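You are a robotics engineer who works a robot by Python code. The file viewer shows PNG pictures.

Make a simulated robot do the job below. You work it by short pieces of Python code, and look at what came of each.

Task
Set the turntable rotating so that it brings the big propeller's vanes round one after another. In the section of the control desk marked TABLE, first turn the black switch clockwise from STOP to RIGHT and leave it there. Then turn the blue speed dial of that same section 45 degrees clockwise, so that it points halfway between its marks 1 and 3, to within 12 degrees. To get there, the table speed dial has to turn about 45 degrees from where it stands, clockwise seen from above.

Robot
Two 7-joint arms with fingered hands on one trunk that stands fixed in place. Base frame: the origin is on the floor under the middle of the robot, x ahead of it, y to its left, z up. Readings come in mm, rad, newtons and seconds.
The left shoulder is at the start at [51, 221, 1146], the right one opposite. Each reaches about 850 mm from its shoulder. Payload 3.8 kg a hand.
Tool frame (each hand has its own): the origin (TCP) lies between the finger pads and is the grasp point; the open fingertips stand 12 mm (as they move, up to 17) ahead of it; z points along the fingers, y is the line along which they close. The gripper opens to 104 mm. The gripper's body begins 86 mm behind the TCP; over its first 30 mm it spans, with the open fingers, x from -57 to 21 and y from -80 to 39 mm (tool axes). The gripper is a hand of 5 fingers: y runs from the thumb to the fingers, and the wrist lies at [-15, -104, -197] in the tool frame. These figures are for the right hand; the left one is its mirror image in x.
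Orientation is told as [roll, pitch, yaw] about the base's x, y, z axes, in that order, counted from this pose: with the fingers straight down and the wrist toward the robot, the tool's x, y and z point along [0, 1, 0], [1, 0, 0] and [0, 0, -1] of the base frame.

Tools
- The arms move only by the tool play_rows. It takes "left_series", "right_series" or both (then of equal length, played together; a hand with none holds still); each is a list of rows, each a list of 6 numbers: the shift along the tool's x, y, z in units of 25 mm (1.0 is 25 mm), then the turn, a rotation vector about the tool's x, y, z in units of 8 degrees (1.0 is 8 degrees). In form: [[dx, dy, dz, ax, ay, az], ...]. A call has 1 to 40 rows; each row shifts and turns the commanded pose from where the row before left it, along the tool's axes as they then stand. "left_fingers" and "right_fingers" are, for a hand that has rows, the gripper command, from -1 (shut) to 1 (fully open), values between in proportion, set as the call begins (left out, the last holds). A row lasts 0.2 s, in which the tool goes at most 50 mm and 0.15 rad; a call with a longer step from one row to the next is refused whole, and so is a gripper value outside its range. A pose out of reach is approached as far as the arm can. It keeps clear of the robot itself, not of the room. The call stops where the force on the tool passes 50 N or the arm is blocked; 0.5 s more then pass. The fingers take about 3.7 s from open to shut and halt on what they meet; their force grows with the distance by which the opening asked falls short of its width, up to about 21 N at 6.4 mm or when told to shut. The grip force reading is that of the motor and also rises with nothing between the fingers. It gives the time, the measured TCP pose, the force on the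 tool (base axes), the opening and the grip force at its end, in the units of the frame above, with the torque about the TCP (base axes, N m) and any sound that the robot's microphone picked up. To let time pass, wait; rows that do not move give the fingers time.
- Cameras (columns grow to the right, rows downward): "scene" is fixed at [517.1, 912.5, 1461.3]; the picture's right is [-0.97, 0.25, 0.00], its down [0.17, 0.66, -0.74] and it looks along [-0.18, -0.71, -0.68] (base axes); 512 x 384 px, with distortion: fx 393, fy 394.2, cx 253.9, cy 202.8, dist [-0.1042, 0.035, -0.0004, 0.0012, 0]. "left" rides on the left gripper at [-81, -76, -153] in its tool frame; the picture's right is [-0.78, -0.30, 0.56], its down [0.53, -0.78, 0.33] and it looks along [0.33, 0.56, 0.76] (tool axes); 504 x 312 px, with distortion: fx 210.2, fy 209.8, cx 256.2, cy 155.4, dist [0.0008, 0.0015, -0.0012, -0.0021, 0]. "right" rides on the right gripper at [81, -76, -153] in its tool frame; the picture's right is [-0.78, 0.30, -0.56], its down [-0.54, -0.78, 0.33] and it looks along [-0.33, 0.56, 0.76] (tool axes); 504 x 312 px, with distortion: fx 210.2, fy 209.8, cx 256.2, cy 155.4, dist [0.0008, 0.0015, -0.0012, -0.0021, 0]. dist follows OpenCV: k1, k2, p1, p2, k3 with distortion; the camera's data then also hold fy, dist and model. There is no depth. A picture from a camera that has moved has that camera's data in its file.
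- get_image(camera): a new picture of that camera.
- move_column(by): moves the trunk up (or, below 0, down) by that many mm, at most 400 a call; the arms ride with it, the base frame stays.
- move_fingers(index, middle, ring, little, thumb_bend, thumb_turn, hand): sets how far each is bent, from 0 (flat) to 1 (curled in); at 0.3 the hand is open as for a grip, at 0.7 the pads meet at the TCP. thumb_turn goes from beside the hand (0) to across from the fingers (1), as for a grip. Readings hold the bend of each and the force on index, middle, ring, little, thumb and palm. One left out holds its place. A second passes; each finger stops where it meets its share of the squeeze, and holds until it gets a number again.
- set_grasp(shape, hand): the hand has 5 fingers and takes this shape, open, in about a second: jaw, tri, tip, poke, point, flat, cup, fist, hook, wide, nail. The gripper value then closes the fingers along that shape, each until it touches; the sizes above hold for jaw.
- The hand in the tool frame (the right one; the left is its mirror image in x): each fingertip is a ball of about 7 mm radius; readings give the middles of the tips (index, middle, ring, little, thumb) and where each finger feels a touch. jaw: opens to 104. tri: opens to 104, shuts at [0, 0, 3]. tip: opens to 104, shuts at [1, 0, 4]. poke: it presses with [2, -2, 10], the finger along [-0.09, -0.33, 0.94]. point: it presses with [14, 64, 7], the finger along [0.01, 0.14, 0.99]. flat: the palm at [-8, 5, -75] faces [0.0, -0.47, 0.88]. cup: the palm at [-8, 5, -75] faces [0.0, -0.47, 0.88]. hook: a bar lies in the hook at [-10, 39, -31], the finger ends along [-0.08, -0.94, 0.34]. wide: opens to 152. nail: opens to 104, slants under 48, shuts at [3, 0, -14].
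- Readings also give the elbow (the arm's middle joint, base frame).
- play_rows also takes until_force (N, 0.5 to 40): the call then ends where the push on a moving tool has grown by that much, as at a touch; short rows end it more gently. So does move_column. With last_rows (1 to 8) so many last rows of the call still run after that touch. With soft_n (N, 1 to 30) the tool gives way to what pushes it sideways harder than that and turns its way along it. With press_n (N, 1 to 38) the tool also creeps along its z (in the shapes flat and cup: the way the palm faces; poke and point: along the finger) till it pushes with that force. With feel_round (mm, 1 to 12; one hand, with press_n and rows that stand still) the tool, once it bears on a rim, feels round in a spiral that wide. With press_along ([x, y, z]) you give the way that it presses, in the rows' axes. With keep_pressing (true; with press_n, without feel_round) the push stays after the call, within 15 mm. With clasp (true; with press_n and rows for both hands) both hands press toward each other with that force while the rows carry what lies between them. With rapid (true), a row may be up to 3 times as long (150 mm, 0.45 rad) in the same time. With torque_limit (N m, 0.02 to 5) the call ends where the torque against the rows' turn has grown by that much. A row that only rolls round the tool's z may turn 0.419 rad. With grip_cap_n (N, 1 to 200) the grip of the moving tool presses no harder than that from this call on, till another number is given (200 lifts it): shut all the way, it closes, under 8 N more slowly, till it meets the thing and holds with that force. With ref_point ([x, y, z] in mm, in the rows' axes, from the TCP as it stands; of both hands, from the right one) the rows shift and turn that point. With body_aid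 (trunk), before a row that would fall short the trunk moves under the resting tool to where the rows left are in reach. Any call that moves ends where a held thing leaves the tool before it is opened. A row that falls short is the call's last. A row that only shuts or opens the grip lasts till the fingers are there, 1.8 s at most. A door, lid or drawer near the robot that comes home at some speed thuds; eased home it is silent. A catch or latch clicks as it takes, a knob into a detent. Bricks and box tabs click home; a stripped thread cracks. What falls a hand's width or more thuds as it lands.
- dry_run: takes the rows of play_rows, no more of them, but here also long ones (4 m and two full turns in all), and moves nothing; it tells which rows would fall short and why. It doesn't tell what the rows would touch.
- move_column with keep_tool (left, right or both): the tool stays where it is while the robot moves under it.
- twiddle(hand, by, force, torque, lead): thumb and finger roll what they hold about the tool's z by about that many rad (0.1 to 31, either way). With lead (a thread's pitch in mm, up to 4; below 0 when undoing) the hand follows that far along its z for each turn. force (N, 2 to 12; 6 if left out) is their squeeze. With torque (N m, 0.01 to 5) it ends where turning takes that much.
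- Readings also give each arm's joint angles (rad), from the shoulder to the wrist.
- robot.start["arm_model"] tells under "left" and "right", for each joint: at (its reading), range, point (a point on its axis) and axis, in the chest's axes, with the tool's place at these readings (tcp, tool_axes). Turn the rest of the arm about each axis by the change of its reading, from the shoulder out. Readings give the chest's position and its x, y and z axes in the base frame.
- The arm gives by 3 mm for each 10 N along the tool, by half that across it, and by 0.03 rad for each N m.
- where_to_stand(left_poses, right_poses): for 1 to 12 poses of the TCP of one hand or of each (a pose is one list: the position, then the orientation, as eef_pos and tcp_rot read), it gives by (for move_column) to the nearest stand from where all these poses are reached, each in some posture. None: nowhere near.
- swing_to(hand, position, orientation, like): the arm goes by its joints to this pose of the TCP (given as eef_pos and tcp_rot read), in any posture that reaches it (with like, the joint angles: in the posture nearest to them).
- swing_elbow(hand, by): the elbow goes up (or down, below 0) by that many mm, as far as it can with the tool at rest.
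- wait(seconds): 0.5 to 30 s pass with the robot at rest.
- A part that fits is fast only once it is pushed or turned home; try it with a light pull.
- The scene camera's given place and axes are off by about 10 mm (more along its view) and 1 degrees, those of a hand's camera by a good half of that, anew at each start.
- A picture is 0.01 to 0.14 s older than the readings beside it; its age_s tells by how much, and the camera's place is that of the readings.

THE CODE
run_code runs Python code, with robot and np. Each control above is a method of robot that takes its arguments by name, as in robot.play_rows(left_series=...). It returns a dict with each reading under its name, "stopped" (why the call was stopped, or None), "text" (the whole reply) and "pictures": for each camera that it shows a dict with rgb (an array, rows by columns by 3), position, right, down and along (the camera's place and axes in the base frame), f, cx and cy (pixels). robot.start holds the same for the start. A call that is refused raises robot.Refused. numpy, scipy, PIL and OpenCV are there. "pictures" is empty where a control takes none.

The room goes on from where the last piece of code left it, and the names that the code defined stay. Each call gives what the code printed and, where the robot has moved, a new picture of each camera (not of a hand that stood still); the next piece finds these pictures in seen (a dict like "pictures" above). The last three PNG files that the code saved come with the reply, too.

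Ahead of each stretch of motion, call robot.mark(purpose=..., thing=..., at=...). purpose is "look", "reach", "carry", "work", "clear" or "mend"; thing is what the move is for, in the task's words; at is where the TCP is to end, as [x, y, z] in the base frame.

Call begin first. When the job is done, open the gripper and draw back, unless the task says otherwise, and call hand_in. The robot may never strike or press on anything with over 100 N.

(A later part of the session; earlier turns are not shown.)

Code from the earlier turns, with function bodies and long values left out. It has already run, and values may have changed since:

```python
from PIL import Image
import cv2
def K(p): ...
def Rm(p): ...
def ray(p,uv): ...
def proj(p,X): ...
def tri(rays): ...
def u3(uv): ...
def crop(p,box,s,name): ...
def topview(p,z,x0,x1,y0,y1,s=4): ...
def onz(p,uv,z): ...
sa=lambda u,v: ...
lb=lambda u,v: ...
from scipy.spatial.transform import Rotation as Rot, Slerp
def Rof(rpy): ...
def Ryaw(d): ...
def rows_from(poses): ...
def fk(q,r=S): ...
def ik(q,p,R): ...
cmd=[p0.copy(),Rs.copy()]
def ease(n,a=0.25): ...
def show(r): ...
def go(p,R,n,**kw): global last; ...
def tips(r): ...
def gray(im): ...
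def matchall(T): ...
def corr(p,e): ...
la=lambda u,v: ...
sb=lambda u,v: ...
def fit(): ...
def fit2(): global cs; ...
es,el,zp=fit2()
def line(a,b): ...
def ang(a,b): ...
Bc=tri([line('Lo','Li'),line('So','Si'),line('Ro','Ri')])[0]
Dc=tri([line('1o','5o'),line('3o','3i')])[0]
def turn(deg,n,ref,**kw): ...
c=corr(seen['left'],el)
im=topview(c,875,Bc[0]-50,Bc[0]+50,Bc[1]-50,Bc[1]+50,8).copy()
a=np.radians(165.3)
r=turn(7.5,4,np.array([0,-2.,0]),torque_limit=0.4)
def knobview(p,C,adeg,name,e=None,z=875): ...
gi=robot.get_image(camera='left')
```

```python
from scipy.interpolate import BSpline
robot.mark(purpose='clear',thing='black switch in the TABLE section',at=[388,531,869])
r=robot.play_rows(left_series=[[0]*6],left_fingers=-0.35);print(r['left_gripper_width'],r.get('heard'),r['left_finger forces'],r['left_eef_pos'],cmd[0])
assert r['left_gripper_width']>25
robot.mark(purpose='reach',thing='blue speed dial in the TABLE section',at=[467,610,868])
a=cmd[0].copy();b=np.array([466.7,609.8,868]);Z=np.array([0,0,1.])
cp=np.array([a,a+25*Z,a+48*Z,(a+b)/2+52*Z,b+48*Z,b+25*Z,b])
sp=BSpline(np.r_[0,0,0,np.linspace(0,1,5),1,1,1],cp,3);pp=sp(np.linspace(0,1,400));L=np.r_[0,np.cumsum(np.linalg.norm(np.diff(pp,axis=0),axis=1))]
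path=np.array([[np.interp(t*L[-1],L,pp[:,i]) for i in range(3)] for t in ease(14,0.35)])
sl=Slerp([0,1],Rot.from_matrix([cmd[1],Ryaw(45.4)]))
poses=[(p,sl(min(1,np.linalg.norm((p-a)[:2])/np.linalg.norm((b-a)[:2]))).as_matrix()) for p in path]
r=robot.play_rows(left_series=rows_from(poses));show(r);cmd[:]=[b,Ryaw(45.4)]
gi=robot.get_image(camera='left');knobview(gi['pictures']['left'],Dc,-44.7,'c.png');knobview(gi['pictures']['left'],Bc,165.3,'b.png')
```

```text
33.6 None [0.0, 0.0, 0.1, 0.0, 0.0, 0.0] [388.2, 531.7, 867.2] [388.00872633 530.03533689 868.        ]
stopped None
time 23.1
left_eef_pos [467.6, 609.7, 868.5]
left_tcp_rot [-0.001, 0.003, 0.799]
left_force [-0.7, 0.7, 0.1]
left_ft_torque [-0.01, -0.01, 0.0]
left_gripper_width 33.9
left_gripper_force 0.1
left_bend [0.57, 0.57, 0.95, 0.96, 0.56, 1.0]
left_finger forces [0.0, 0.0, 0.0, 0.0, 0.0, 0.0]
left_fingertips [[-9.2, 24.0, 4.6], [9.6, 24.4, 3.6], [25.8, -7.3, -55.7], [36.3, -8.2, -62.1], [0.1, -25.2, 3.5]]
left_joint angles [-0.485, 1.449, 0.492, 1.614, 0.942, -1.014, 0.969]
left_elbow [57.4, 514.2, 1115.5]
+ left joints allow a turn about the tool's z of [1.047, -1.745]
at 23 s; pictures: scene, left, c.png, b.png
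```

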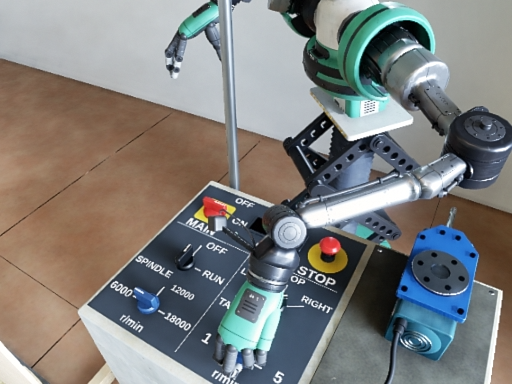

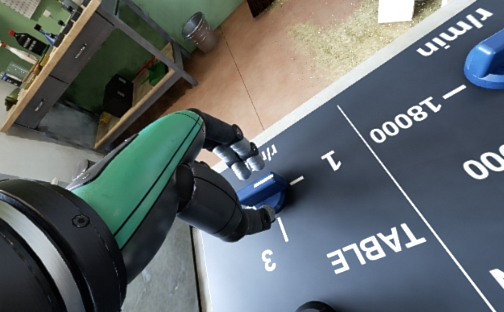

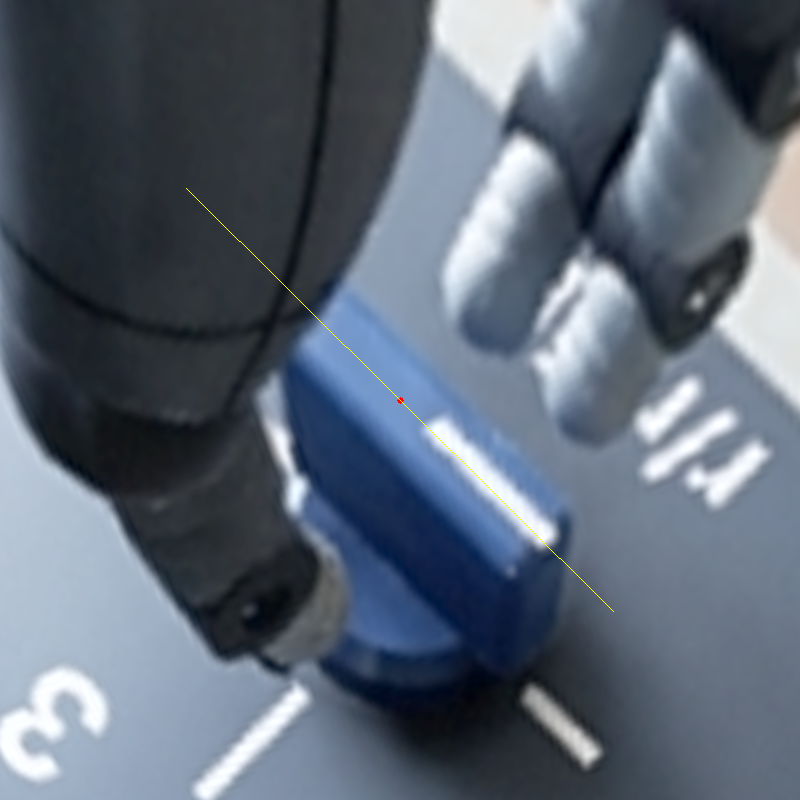

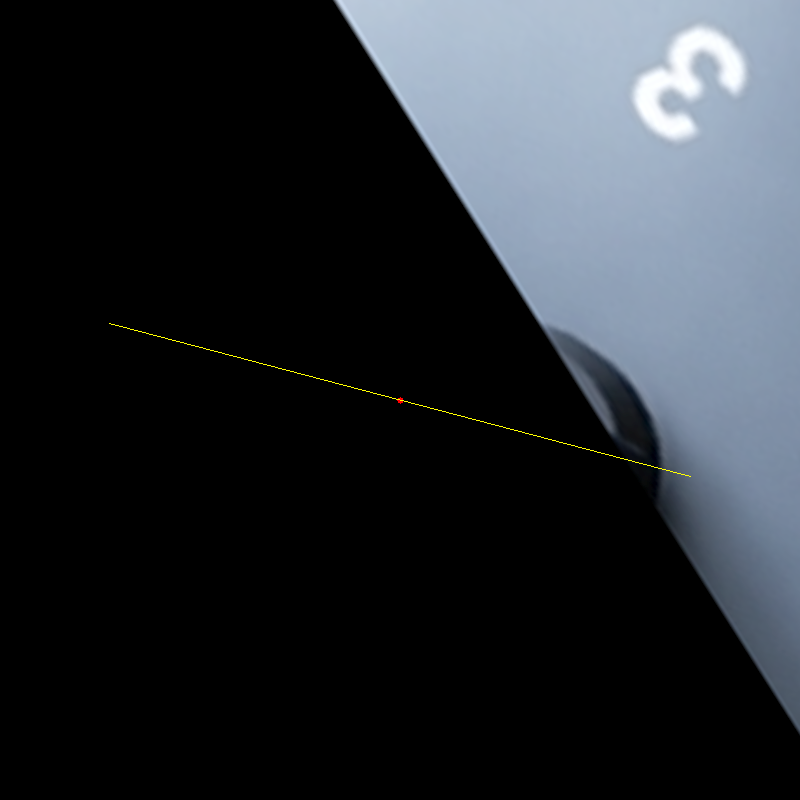

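```python
r=robot.play_rows(left_series=[[0]*6],left_fingers=-1);show(r)
t=r['left_touch'];assert t[0] and t[4]
yc=(np.mean([q[1] for q in t[:2] if q])+t[4][1])/2;print('yc',yc)
robot.mark(purpose='work',thing='blue speed dial in the TABLE section',at=[467,610,868])
r=turn(49,10,np.array([0,yc,0]),torque_limit=0.6);show(r)
gi=robot.get_image(camera='left');knobview(gi['pictures']['left'],Dc,-89.6,'c.png')
```

```text
stopped None
time 28.8
left_eef_pos [469.1, 610.2, 868.9]
left_tcp_rot [-0.003, 0.0, 0.793]
left_force [4.2, 0.9, 0.1]
left_ft_torque [0.04, 0.0, -0.07]
left_gripper_width 4.7
left_gripper_force 20.9
left_bend [0.69, 0.69, 0.99, 1.0, 0.65, 1.0]
left_finger forces [11.5, 12.6, 0.1, 0.0, 20.2, 0.0]
left_fingertips [[-9.6, 6.7, 4.4], [14.1, 6.8, 3.9], [25.1, -6.7, -61.7], [36.3, -7.8, -67.0], [-0.4, -13.9, 3.2]]
left_joint angles [-0.483, 1.445, 0.494, 1.616, 0.942, -1.012, 0.963]
left_elbow [59.2, 510.2, 1112.0]
+ left_mean force [0.88, 0.29, 0.26]
+ left_touch [[-9.8, 3.7, 3.7], [14.7, 2.3, 4.5], None, None, [0.6, -9.3, 1.8]]
+ right_mean force [0.06, 0.12, 0.2]
+ left joints allow a turn about the tool's z of [1.047, -1.745]
yc -3.1500000000000004
stopped None
time 31.6
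left_eef_pos [468.8, 609.9, 868.7]
left_tcp_rot [-0.001, -0.003, -0.063]
left_force [3.5, 2.4, 0.1]
left_ft_torque [0.09, -0.02, 0.02]
left_gripper_width 2.6
left_gripper_force 20.9
left_bend [0.69, 0.68, 1.0, 1.0, 0.65, 1.0]
left_finger forces [10.5, 13.7, 0.0, 0.1, 21.5, 0.0]
left_fingertips [[-10.8, 7.4, 4.0], [4.9, 7.4, 5.7], [25.3, -4.5, -65.6], [37.3, -6.1, -71.4], [0.1, -13.1, 2.5]]
left_joint angles [-0.382, 1.435, 0.431, 1.347, 1.749, -0.848, -0.461]
left_elbow [60.8, 512.8, 1109.6]
+ left_touch [[-10.0, 2.5, 3.6], [6.2, 3.8, 5.6], None, None, [-0.3, -9.2, 3.3]]
+ left joints allow a turn about the tool's z of [0.175, -2.618]
at 32 s; pictures: scene, left, c.png
```

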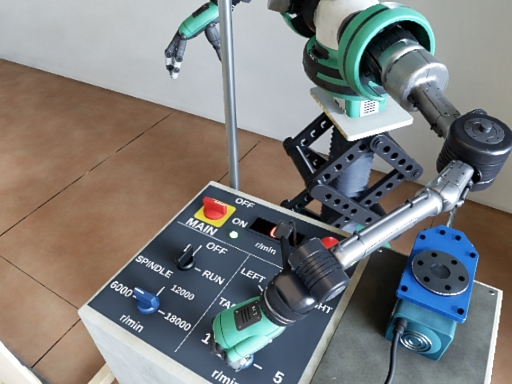

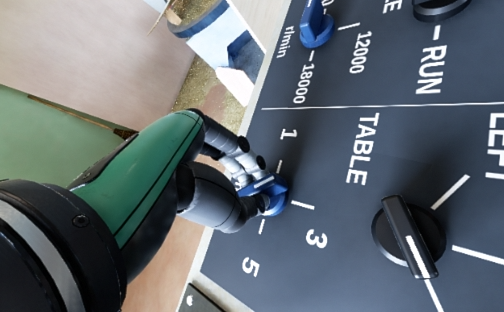

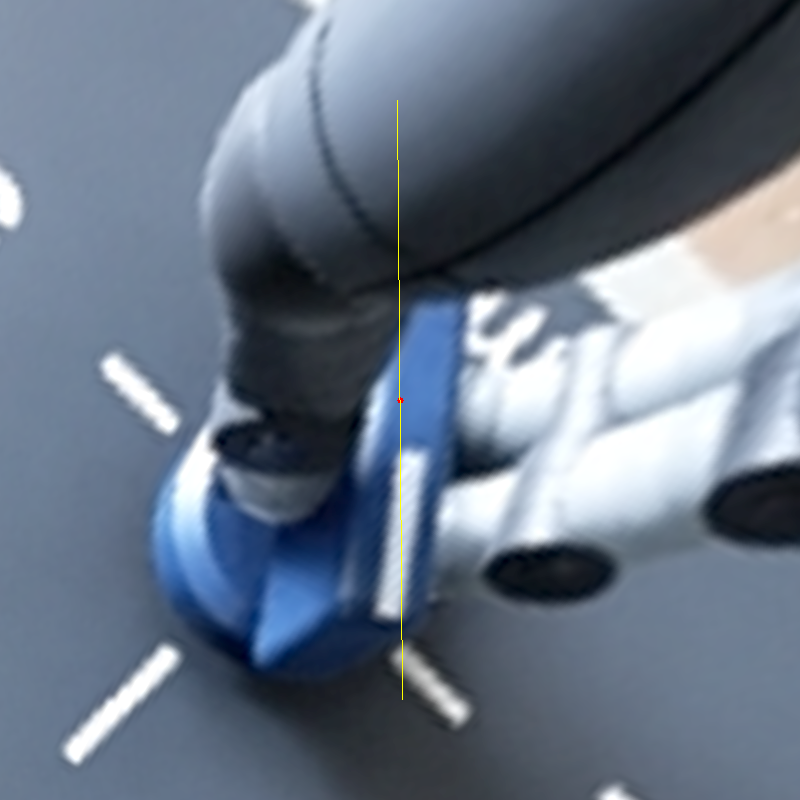

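```python
r=turn(-6.5,3,np.array([0,yc,0]),torque_limit=0.4);show(r)
gi=robot.get_image(camera='left');knobview(gi['pictures']['left'],Dc,-89.6,'c.png');knobview(gi['pictures']['left'],Bc,165.3,'b.png')
```

```text
stopped None
time 36.5
left_eef_pos [467.3, 606.5, 868.6]
left_tcp_rot [-0.003, -0.004, 0.046]
left_force [0.4, -3.6, 1.7]
left_ft_torque [0.0, -0.03, -0.02]
left_gripper_width 3.9
left_gripper_force 21.3
left_bend [0.7, 0.67, 1.0, 1.0, 0.65, 1.0]
left_finger forces [9.3, 12.4, 0.0, 0.0, 20.2, 0.0]
left_fingertips [[-6.5, 6.2, 2.5], [6.7, 9.3, 5.2], [25.3, -4.5, -65.6], [37.3, -6.1, -71.4], [4.0, -13.0, 2.2]]
left_joint angles [-0.417, 1.4, 0.489, 1.408, 1.602, -0.84, -0.267]
left_elbow [56.3, 512.5, 1103.1]
+ left_touch [[-5.9, 1.9, 2.7], [8.1, 5.0, 4.9], None, None, [2.4, -7.9, 1.9]]
+ left joints allow a turn about the tool's z of [0.175, -2.443]
at 37 s; pictures: scene, left, c.png, b.png
```

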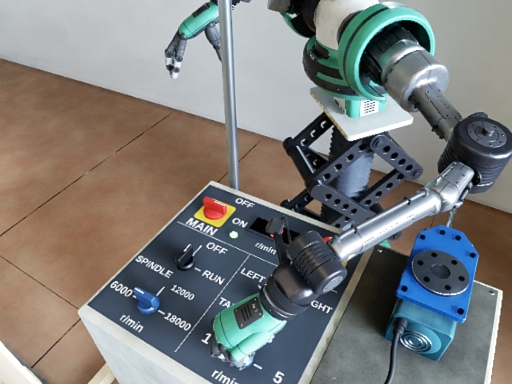

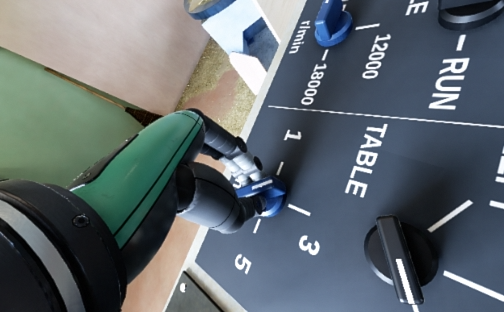

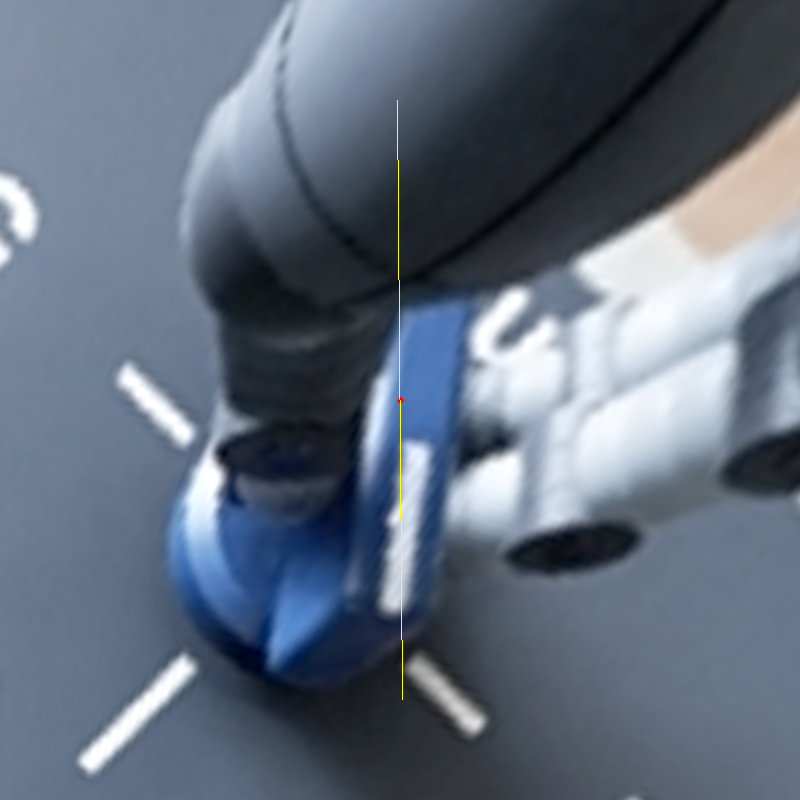

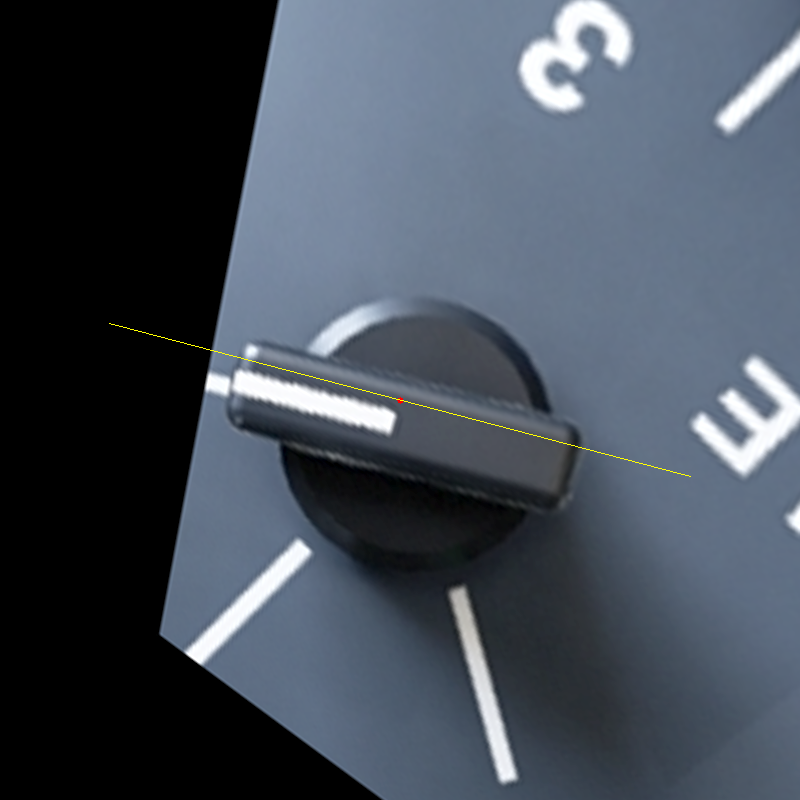

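```python
r=turn(-8,4,np.array([0,yc,0]),torque_limit=0.4);show(r)
gi=robot.get_image(camera='left');knobview(gi['pictures']['left'],Dc,-89.6,'c.png')
```

```text
stopped None
time 41.5
left_eef_pos [470.0, 611.3, 869.5]
left_tcp_rot [0.0, -0.008, 0.189]
left_force [4.2, 0.4, 0.6]
left_ft_torque [0.0, -0.04, 0.02]
left_gripper_width 2.7
left_gripper_force 20.7
left_bend [0.7, 0.69, 1.0, 1.0, 0.65, 1.0]
left_finger forces [12.1, 13.5, 0.1, 0.0, 21.3, 0.1]
left_fingertips [[-10.9, 5.6, 4.2], [7.2, 6.3, 4.1], [25.3, -4.5, -65.6], [37.3, -6.1, -71.4], [0.4, -13.3, 2.7]]
left_joint angles [-0.45, 1.372, 0.539, 1.471, 1.421, -0.838, -0.014]
left_elbow [47.8, 509.3, 1095.4]
+ left_touch [[-10.3, 2.1, 4.5], [7.2, 3.0, 3.7], None, None, [0.0, -8.9, 2.6]]
+ left joints allow a turn about the tool's z of [0.349, -2.269]
at 42 s; pictures: scene, left, c.png
```

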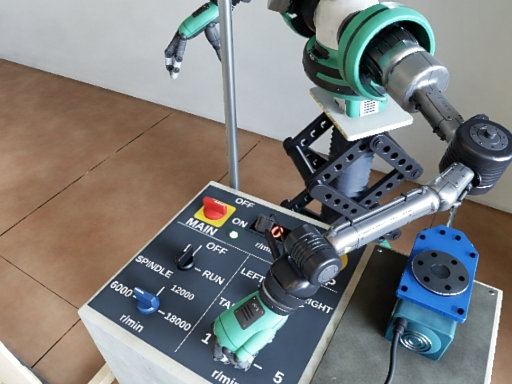

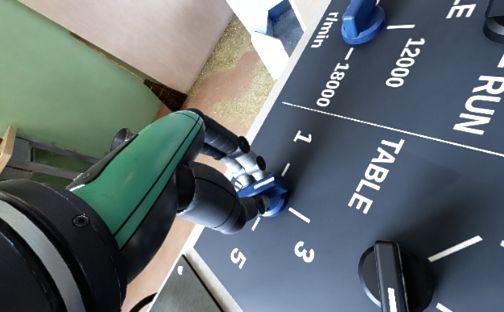

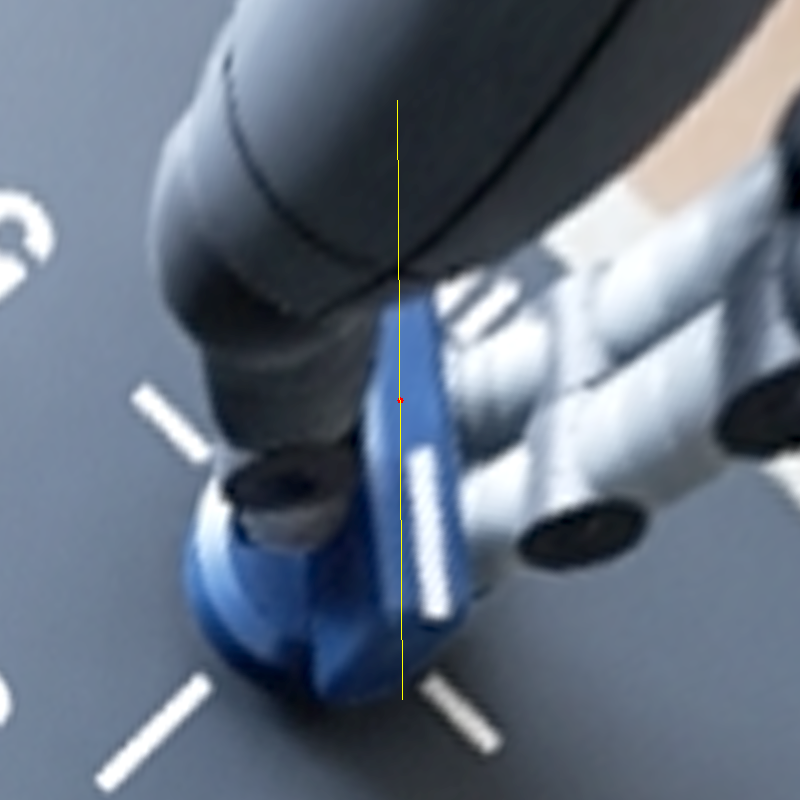

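```python
robot.mark(purpose='clear',thing='blue speed dial in the TABLE section',at=[430,580,1020])
r=robot.play_rows(left_series=[[0]*6],left_fingers=-0.3);show(r)
gi=robot.get_image(camera='left');knobview(gi['pictures']['left'],Dc,-89.6,'c.png')
```

```text
stopped None
time 43.5
left_eef_pos [468.4, 609.4, 866.9]
left_tcp_rot [0.001, -0.006, 0.188]
left_force [-0.2, -0.4, 0.4]
left_ft_torque [-0.01, -0.02, 0.02]
left_gripper_width 37.5
left_gripper_force 0.0
left_bend [0.56, 0.56, 0.96, 0.97, 0.56, 1.0]
left_finger forces [0.0, 0.0, 0.1, 0.0, 0.0, 0.0]
left_fingertips [[-8.3, 25.7, 4.1], [9.5, 24.8, 4.0], [25.4, -5.3, -55.8], [36.8, -8.3, -63.3], [-0.5, -26.8, 1.7]]
left_joint angles [-0.452, 1.37, 0.538, 1.471, 1.421, -0.84, -0.016]
left_elbow [47.8, 509.3, 1095.4]
+ left_mean force [1.21, -0.34, 0.37]
+ right_mean force [-0.05, 0.08, -0.04]
+ left joints allow a turn about the tool's z of [0.349, -2.269]
at 44 s; pictures: scene, left, c.png
```

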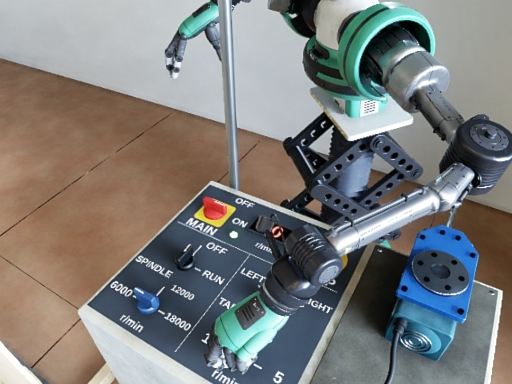

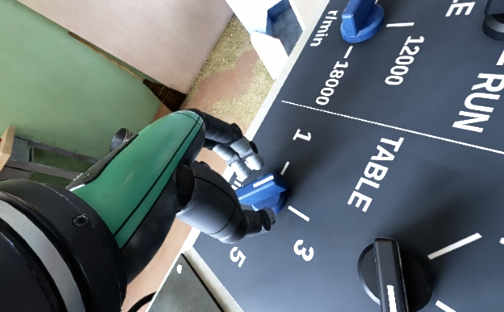

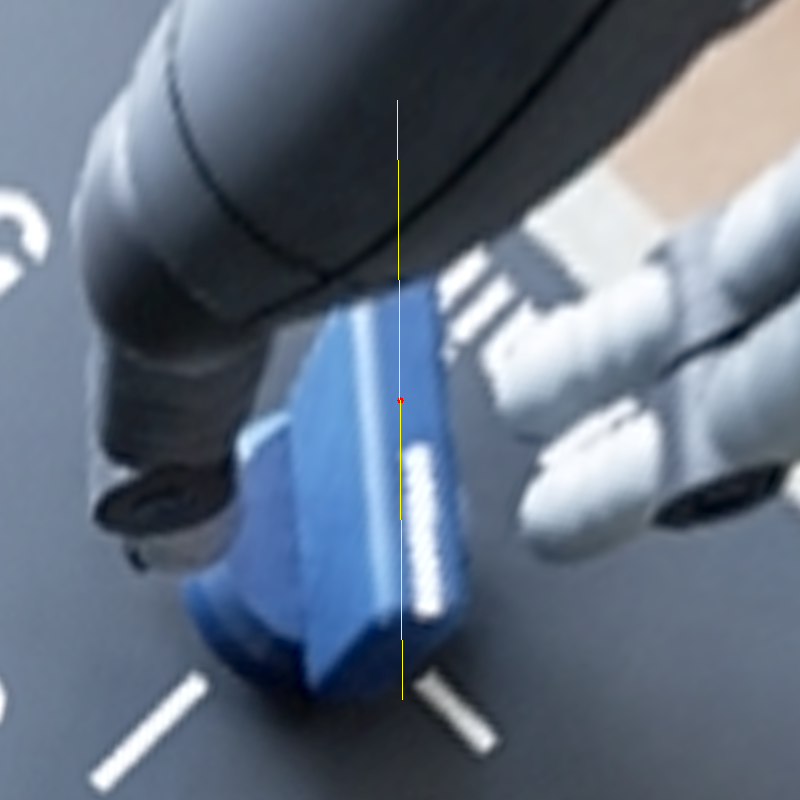

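```python
a=cmd[0].copy();b=np.array([400,555,1030.])
robot.mark(purpose='clear',thing='blue speed dial in the TABLE section',at=list(b))
sp=BSpline([0,0,0,0,1,1,1,1],np.array([a,a+60*Z,a+115*Z,b]),3)
r=robot.play_rows(left_series=rows_from([(sp(min(t,1)),cmd[1]) for t in ease(11,0.35)]),left_fingers=1);show(r);cmd[0]=b
gl=robot.get_image(camera='left')['pictures']['left'];gs=robot.get_image(camera='scene')['pictures']['scene']
Image.fromarray(np.hstack([topview(corr(gs,es),875,310,540,460,690),topview(corr(gl,el),875,310,540,460,690)])).save('a.png')
```

```text
stopped None
time 46.4
left_eef_pos [399.9, 556.4, 1030.9]
left_tcp_rot [-0.002, -0.001, 0.192]
left_force [0.9, -0.5, 0.6]
left_ft_torque [0.03, -0.01, 0.01]
left_gripper_width 96.2
left_gripper_force 0.0
left_bend [0.3, 0.3, 0.95, 0.96, 0.35, 0.97]
left_finger forces [0.0, 0.0, 0.0, 0.0, 0.0, 0.0]
left_fingertips [[-7.7, 57.6, 2.6], [9.0, 59.1, 4.4], [24.2, -6.8, -56.6], [35.8, -7.8, -62.5], [0.0, -59.4, 1.0]]
left_joint angles [-0.396, 1.164, 1.075, 1.862, 1.272, -1.484, 0.096]
left_elbow [16.9, 498.1, 1062.5]
+ left joints allow a turn about the tool's z of [2.618, -1.571]
at 47 s; pictures: scene, left, a.png
```

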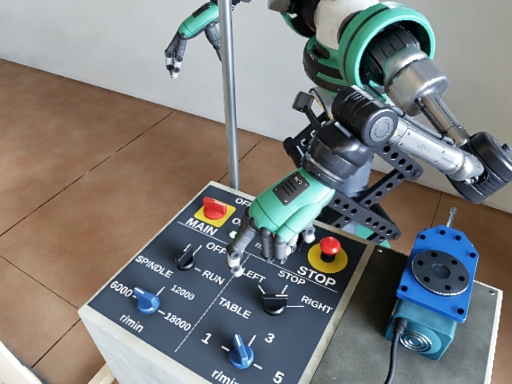

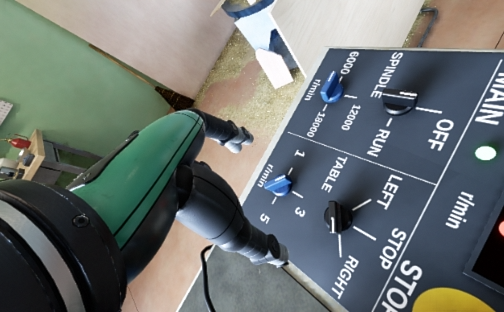

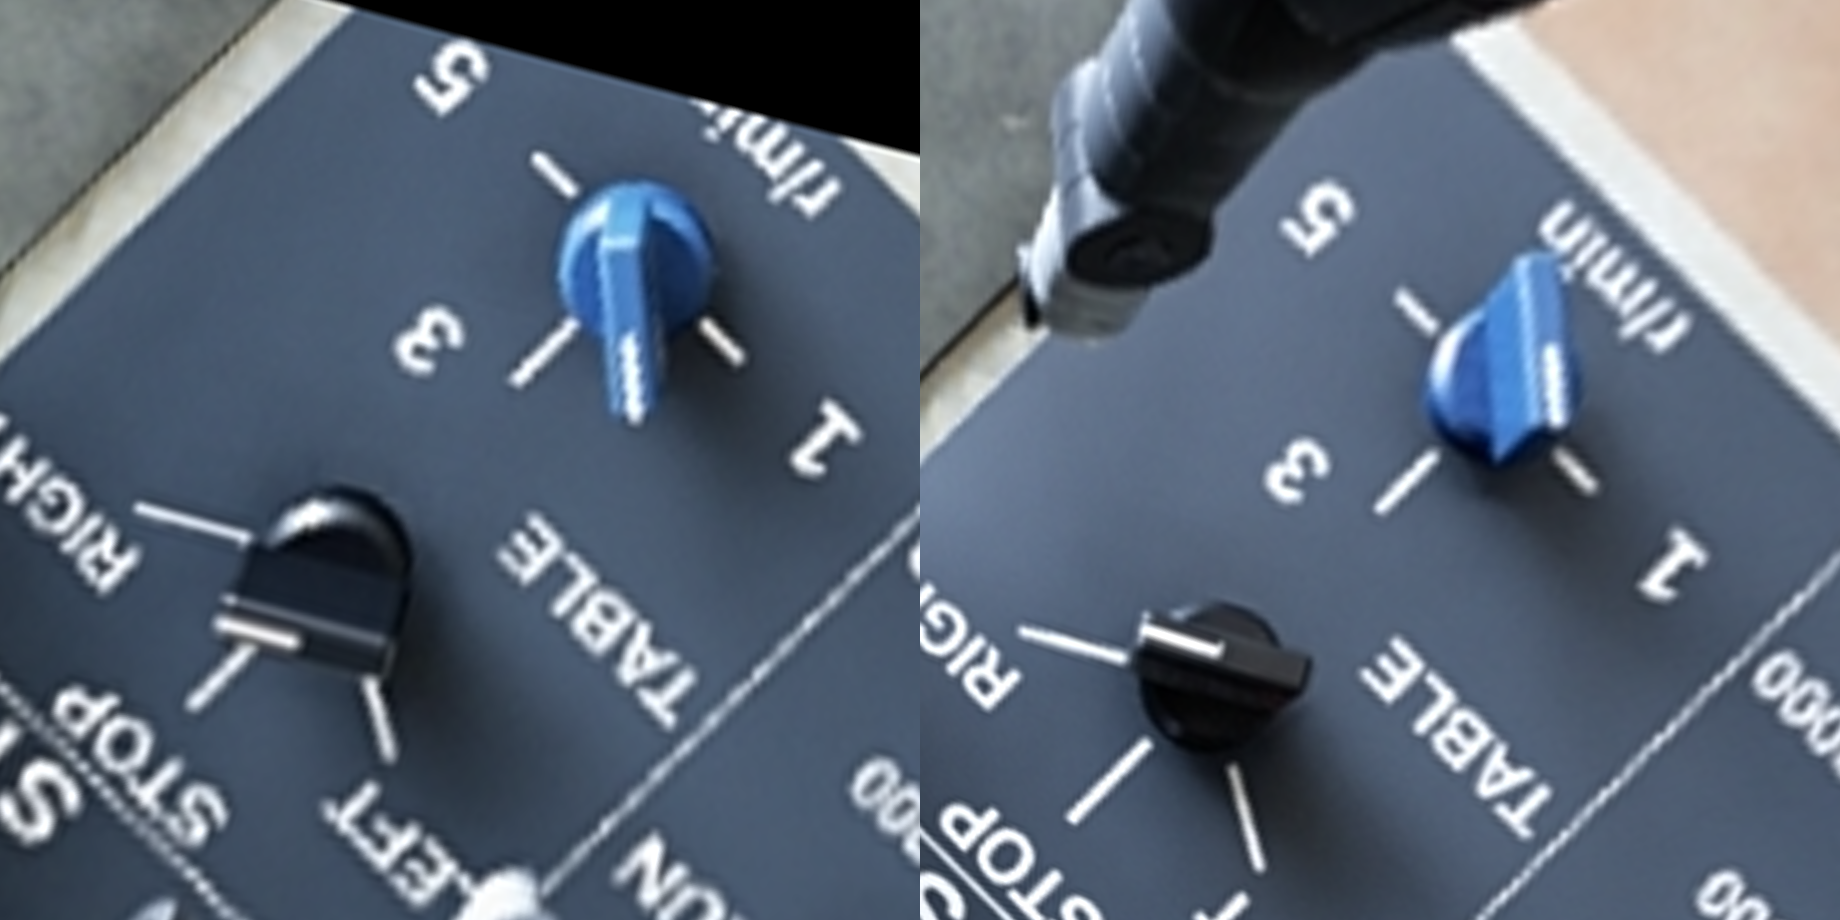

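```python
import time
time.sleep(2)
g2=robot.get_image(camera='left')['pictures']['left']
Image.fromarray(np.hstack([gl['rgb'][0:110,190:330],g2['rgb'][0:110,190:330]])).resize((1400,550),Image.BICUBIC).save('a.png')
```

```text
at 50 s; pictures: a.png
```

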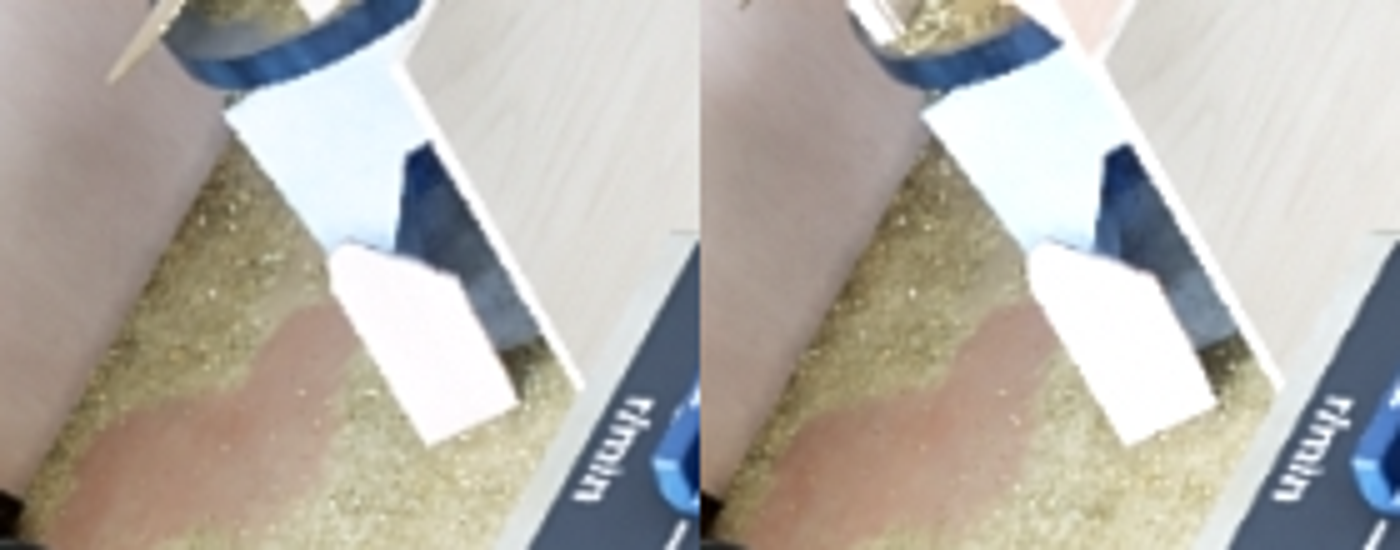

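Request:
hand_in()

```text
Handed in.
```

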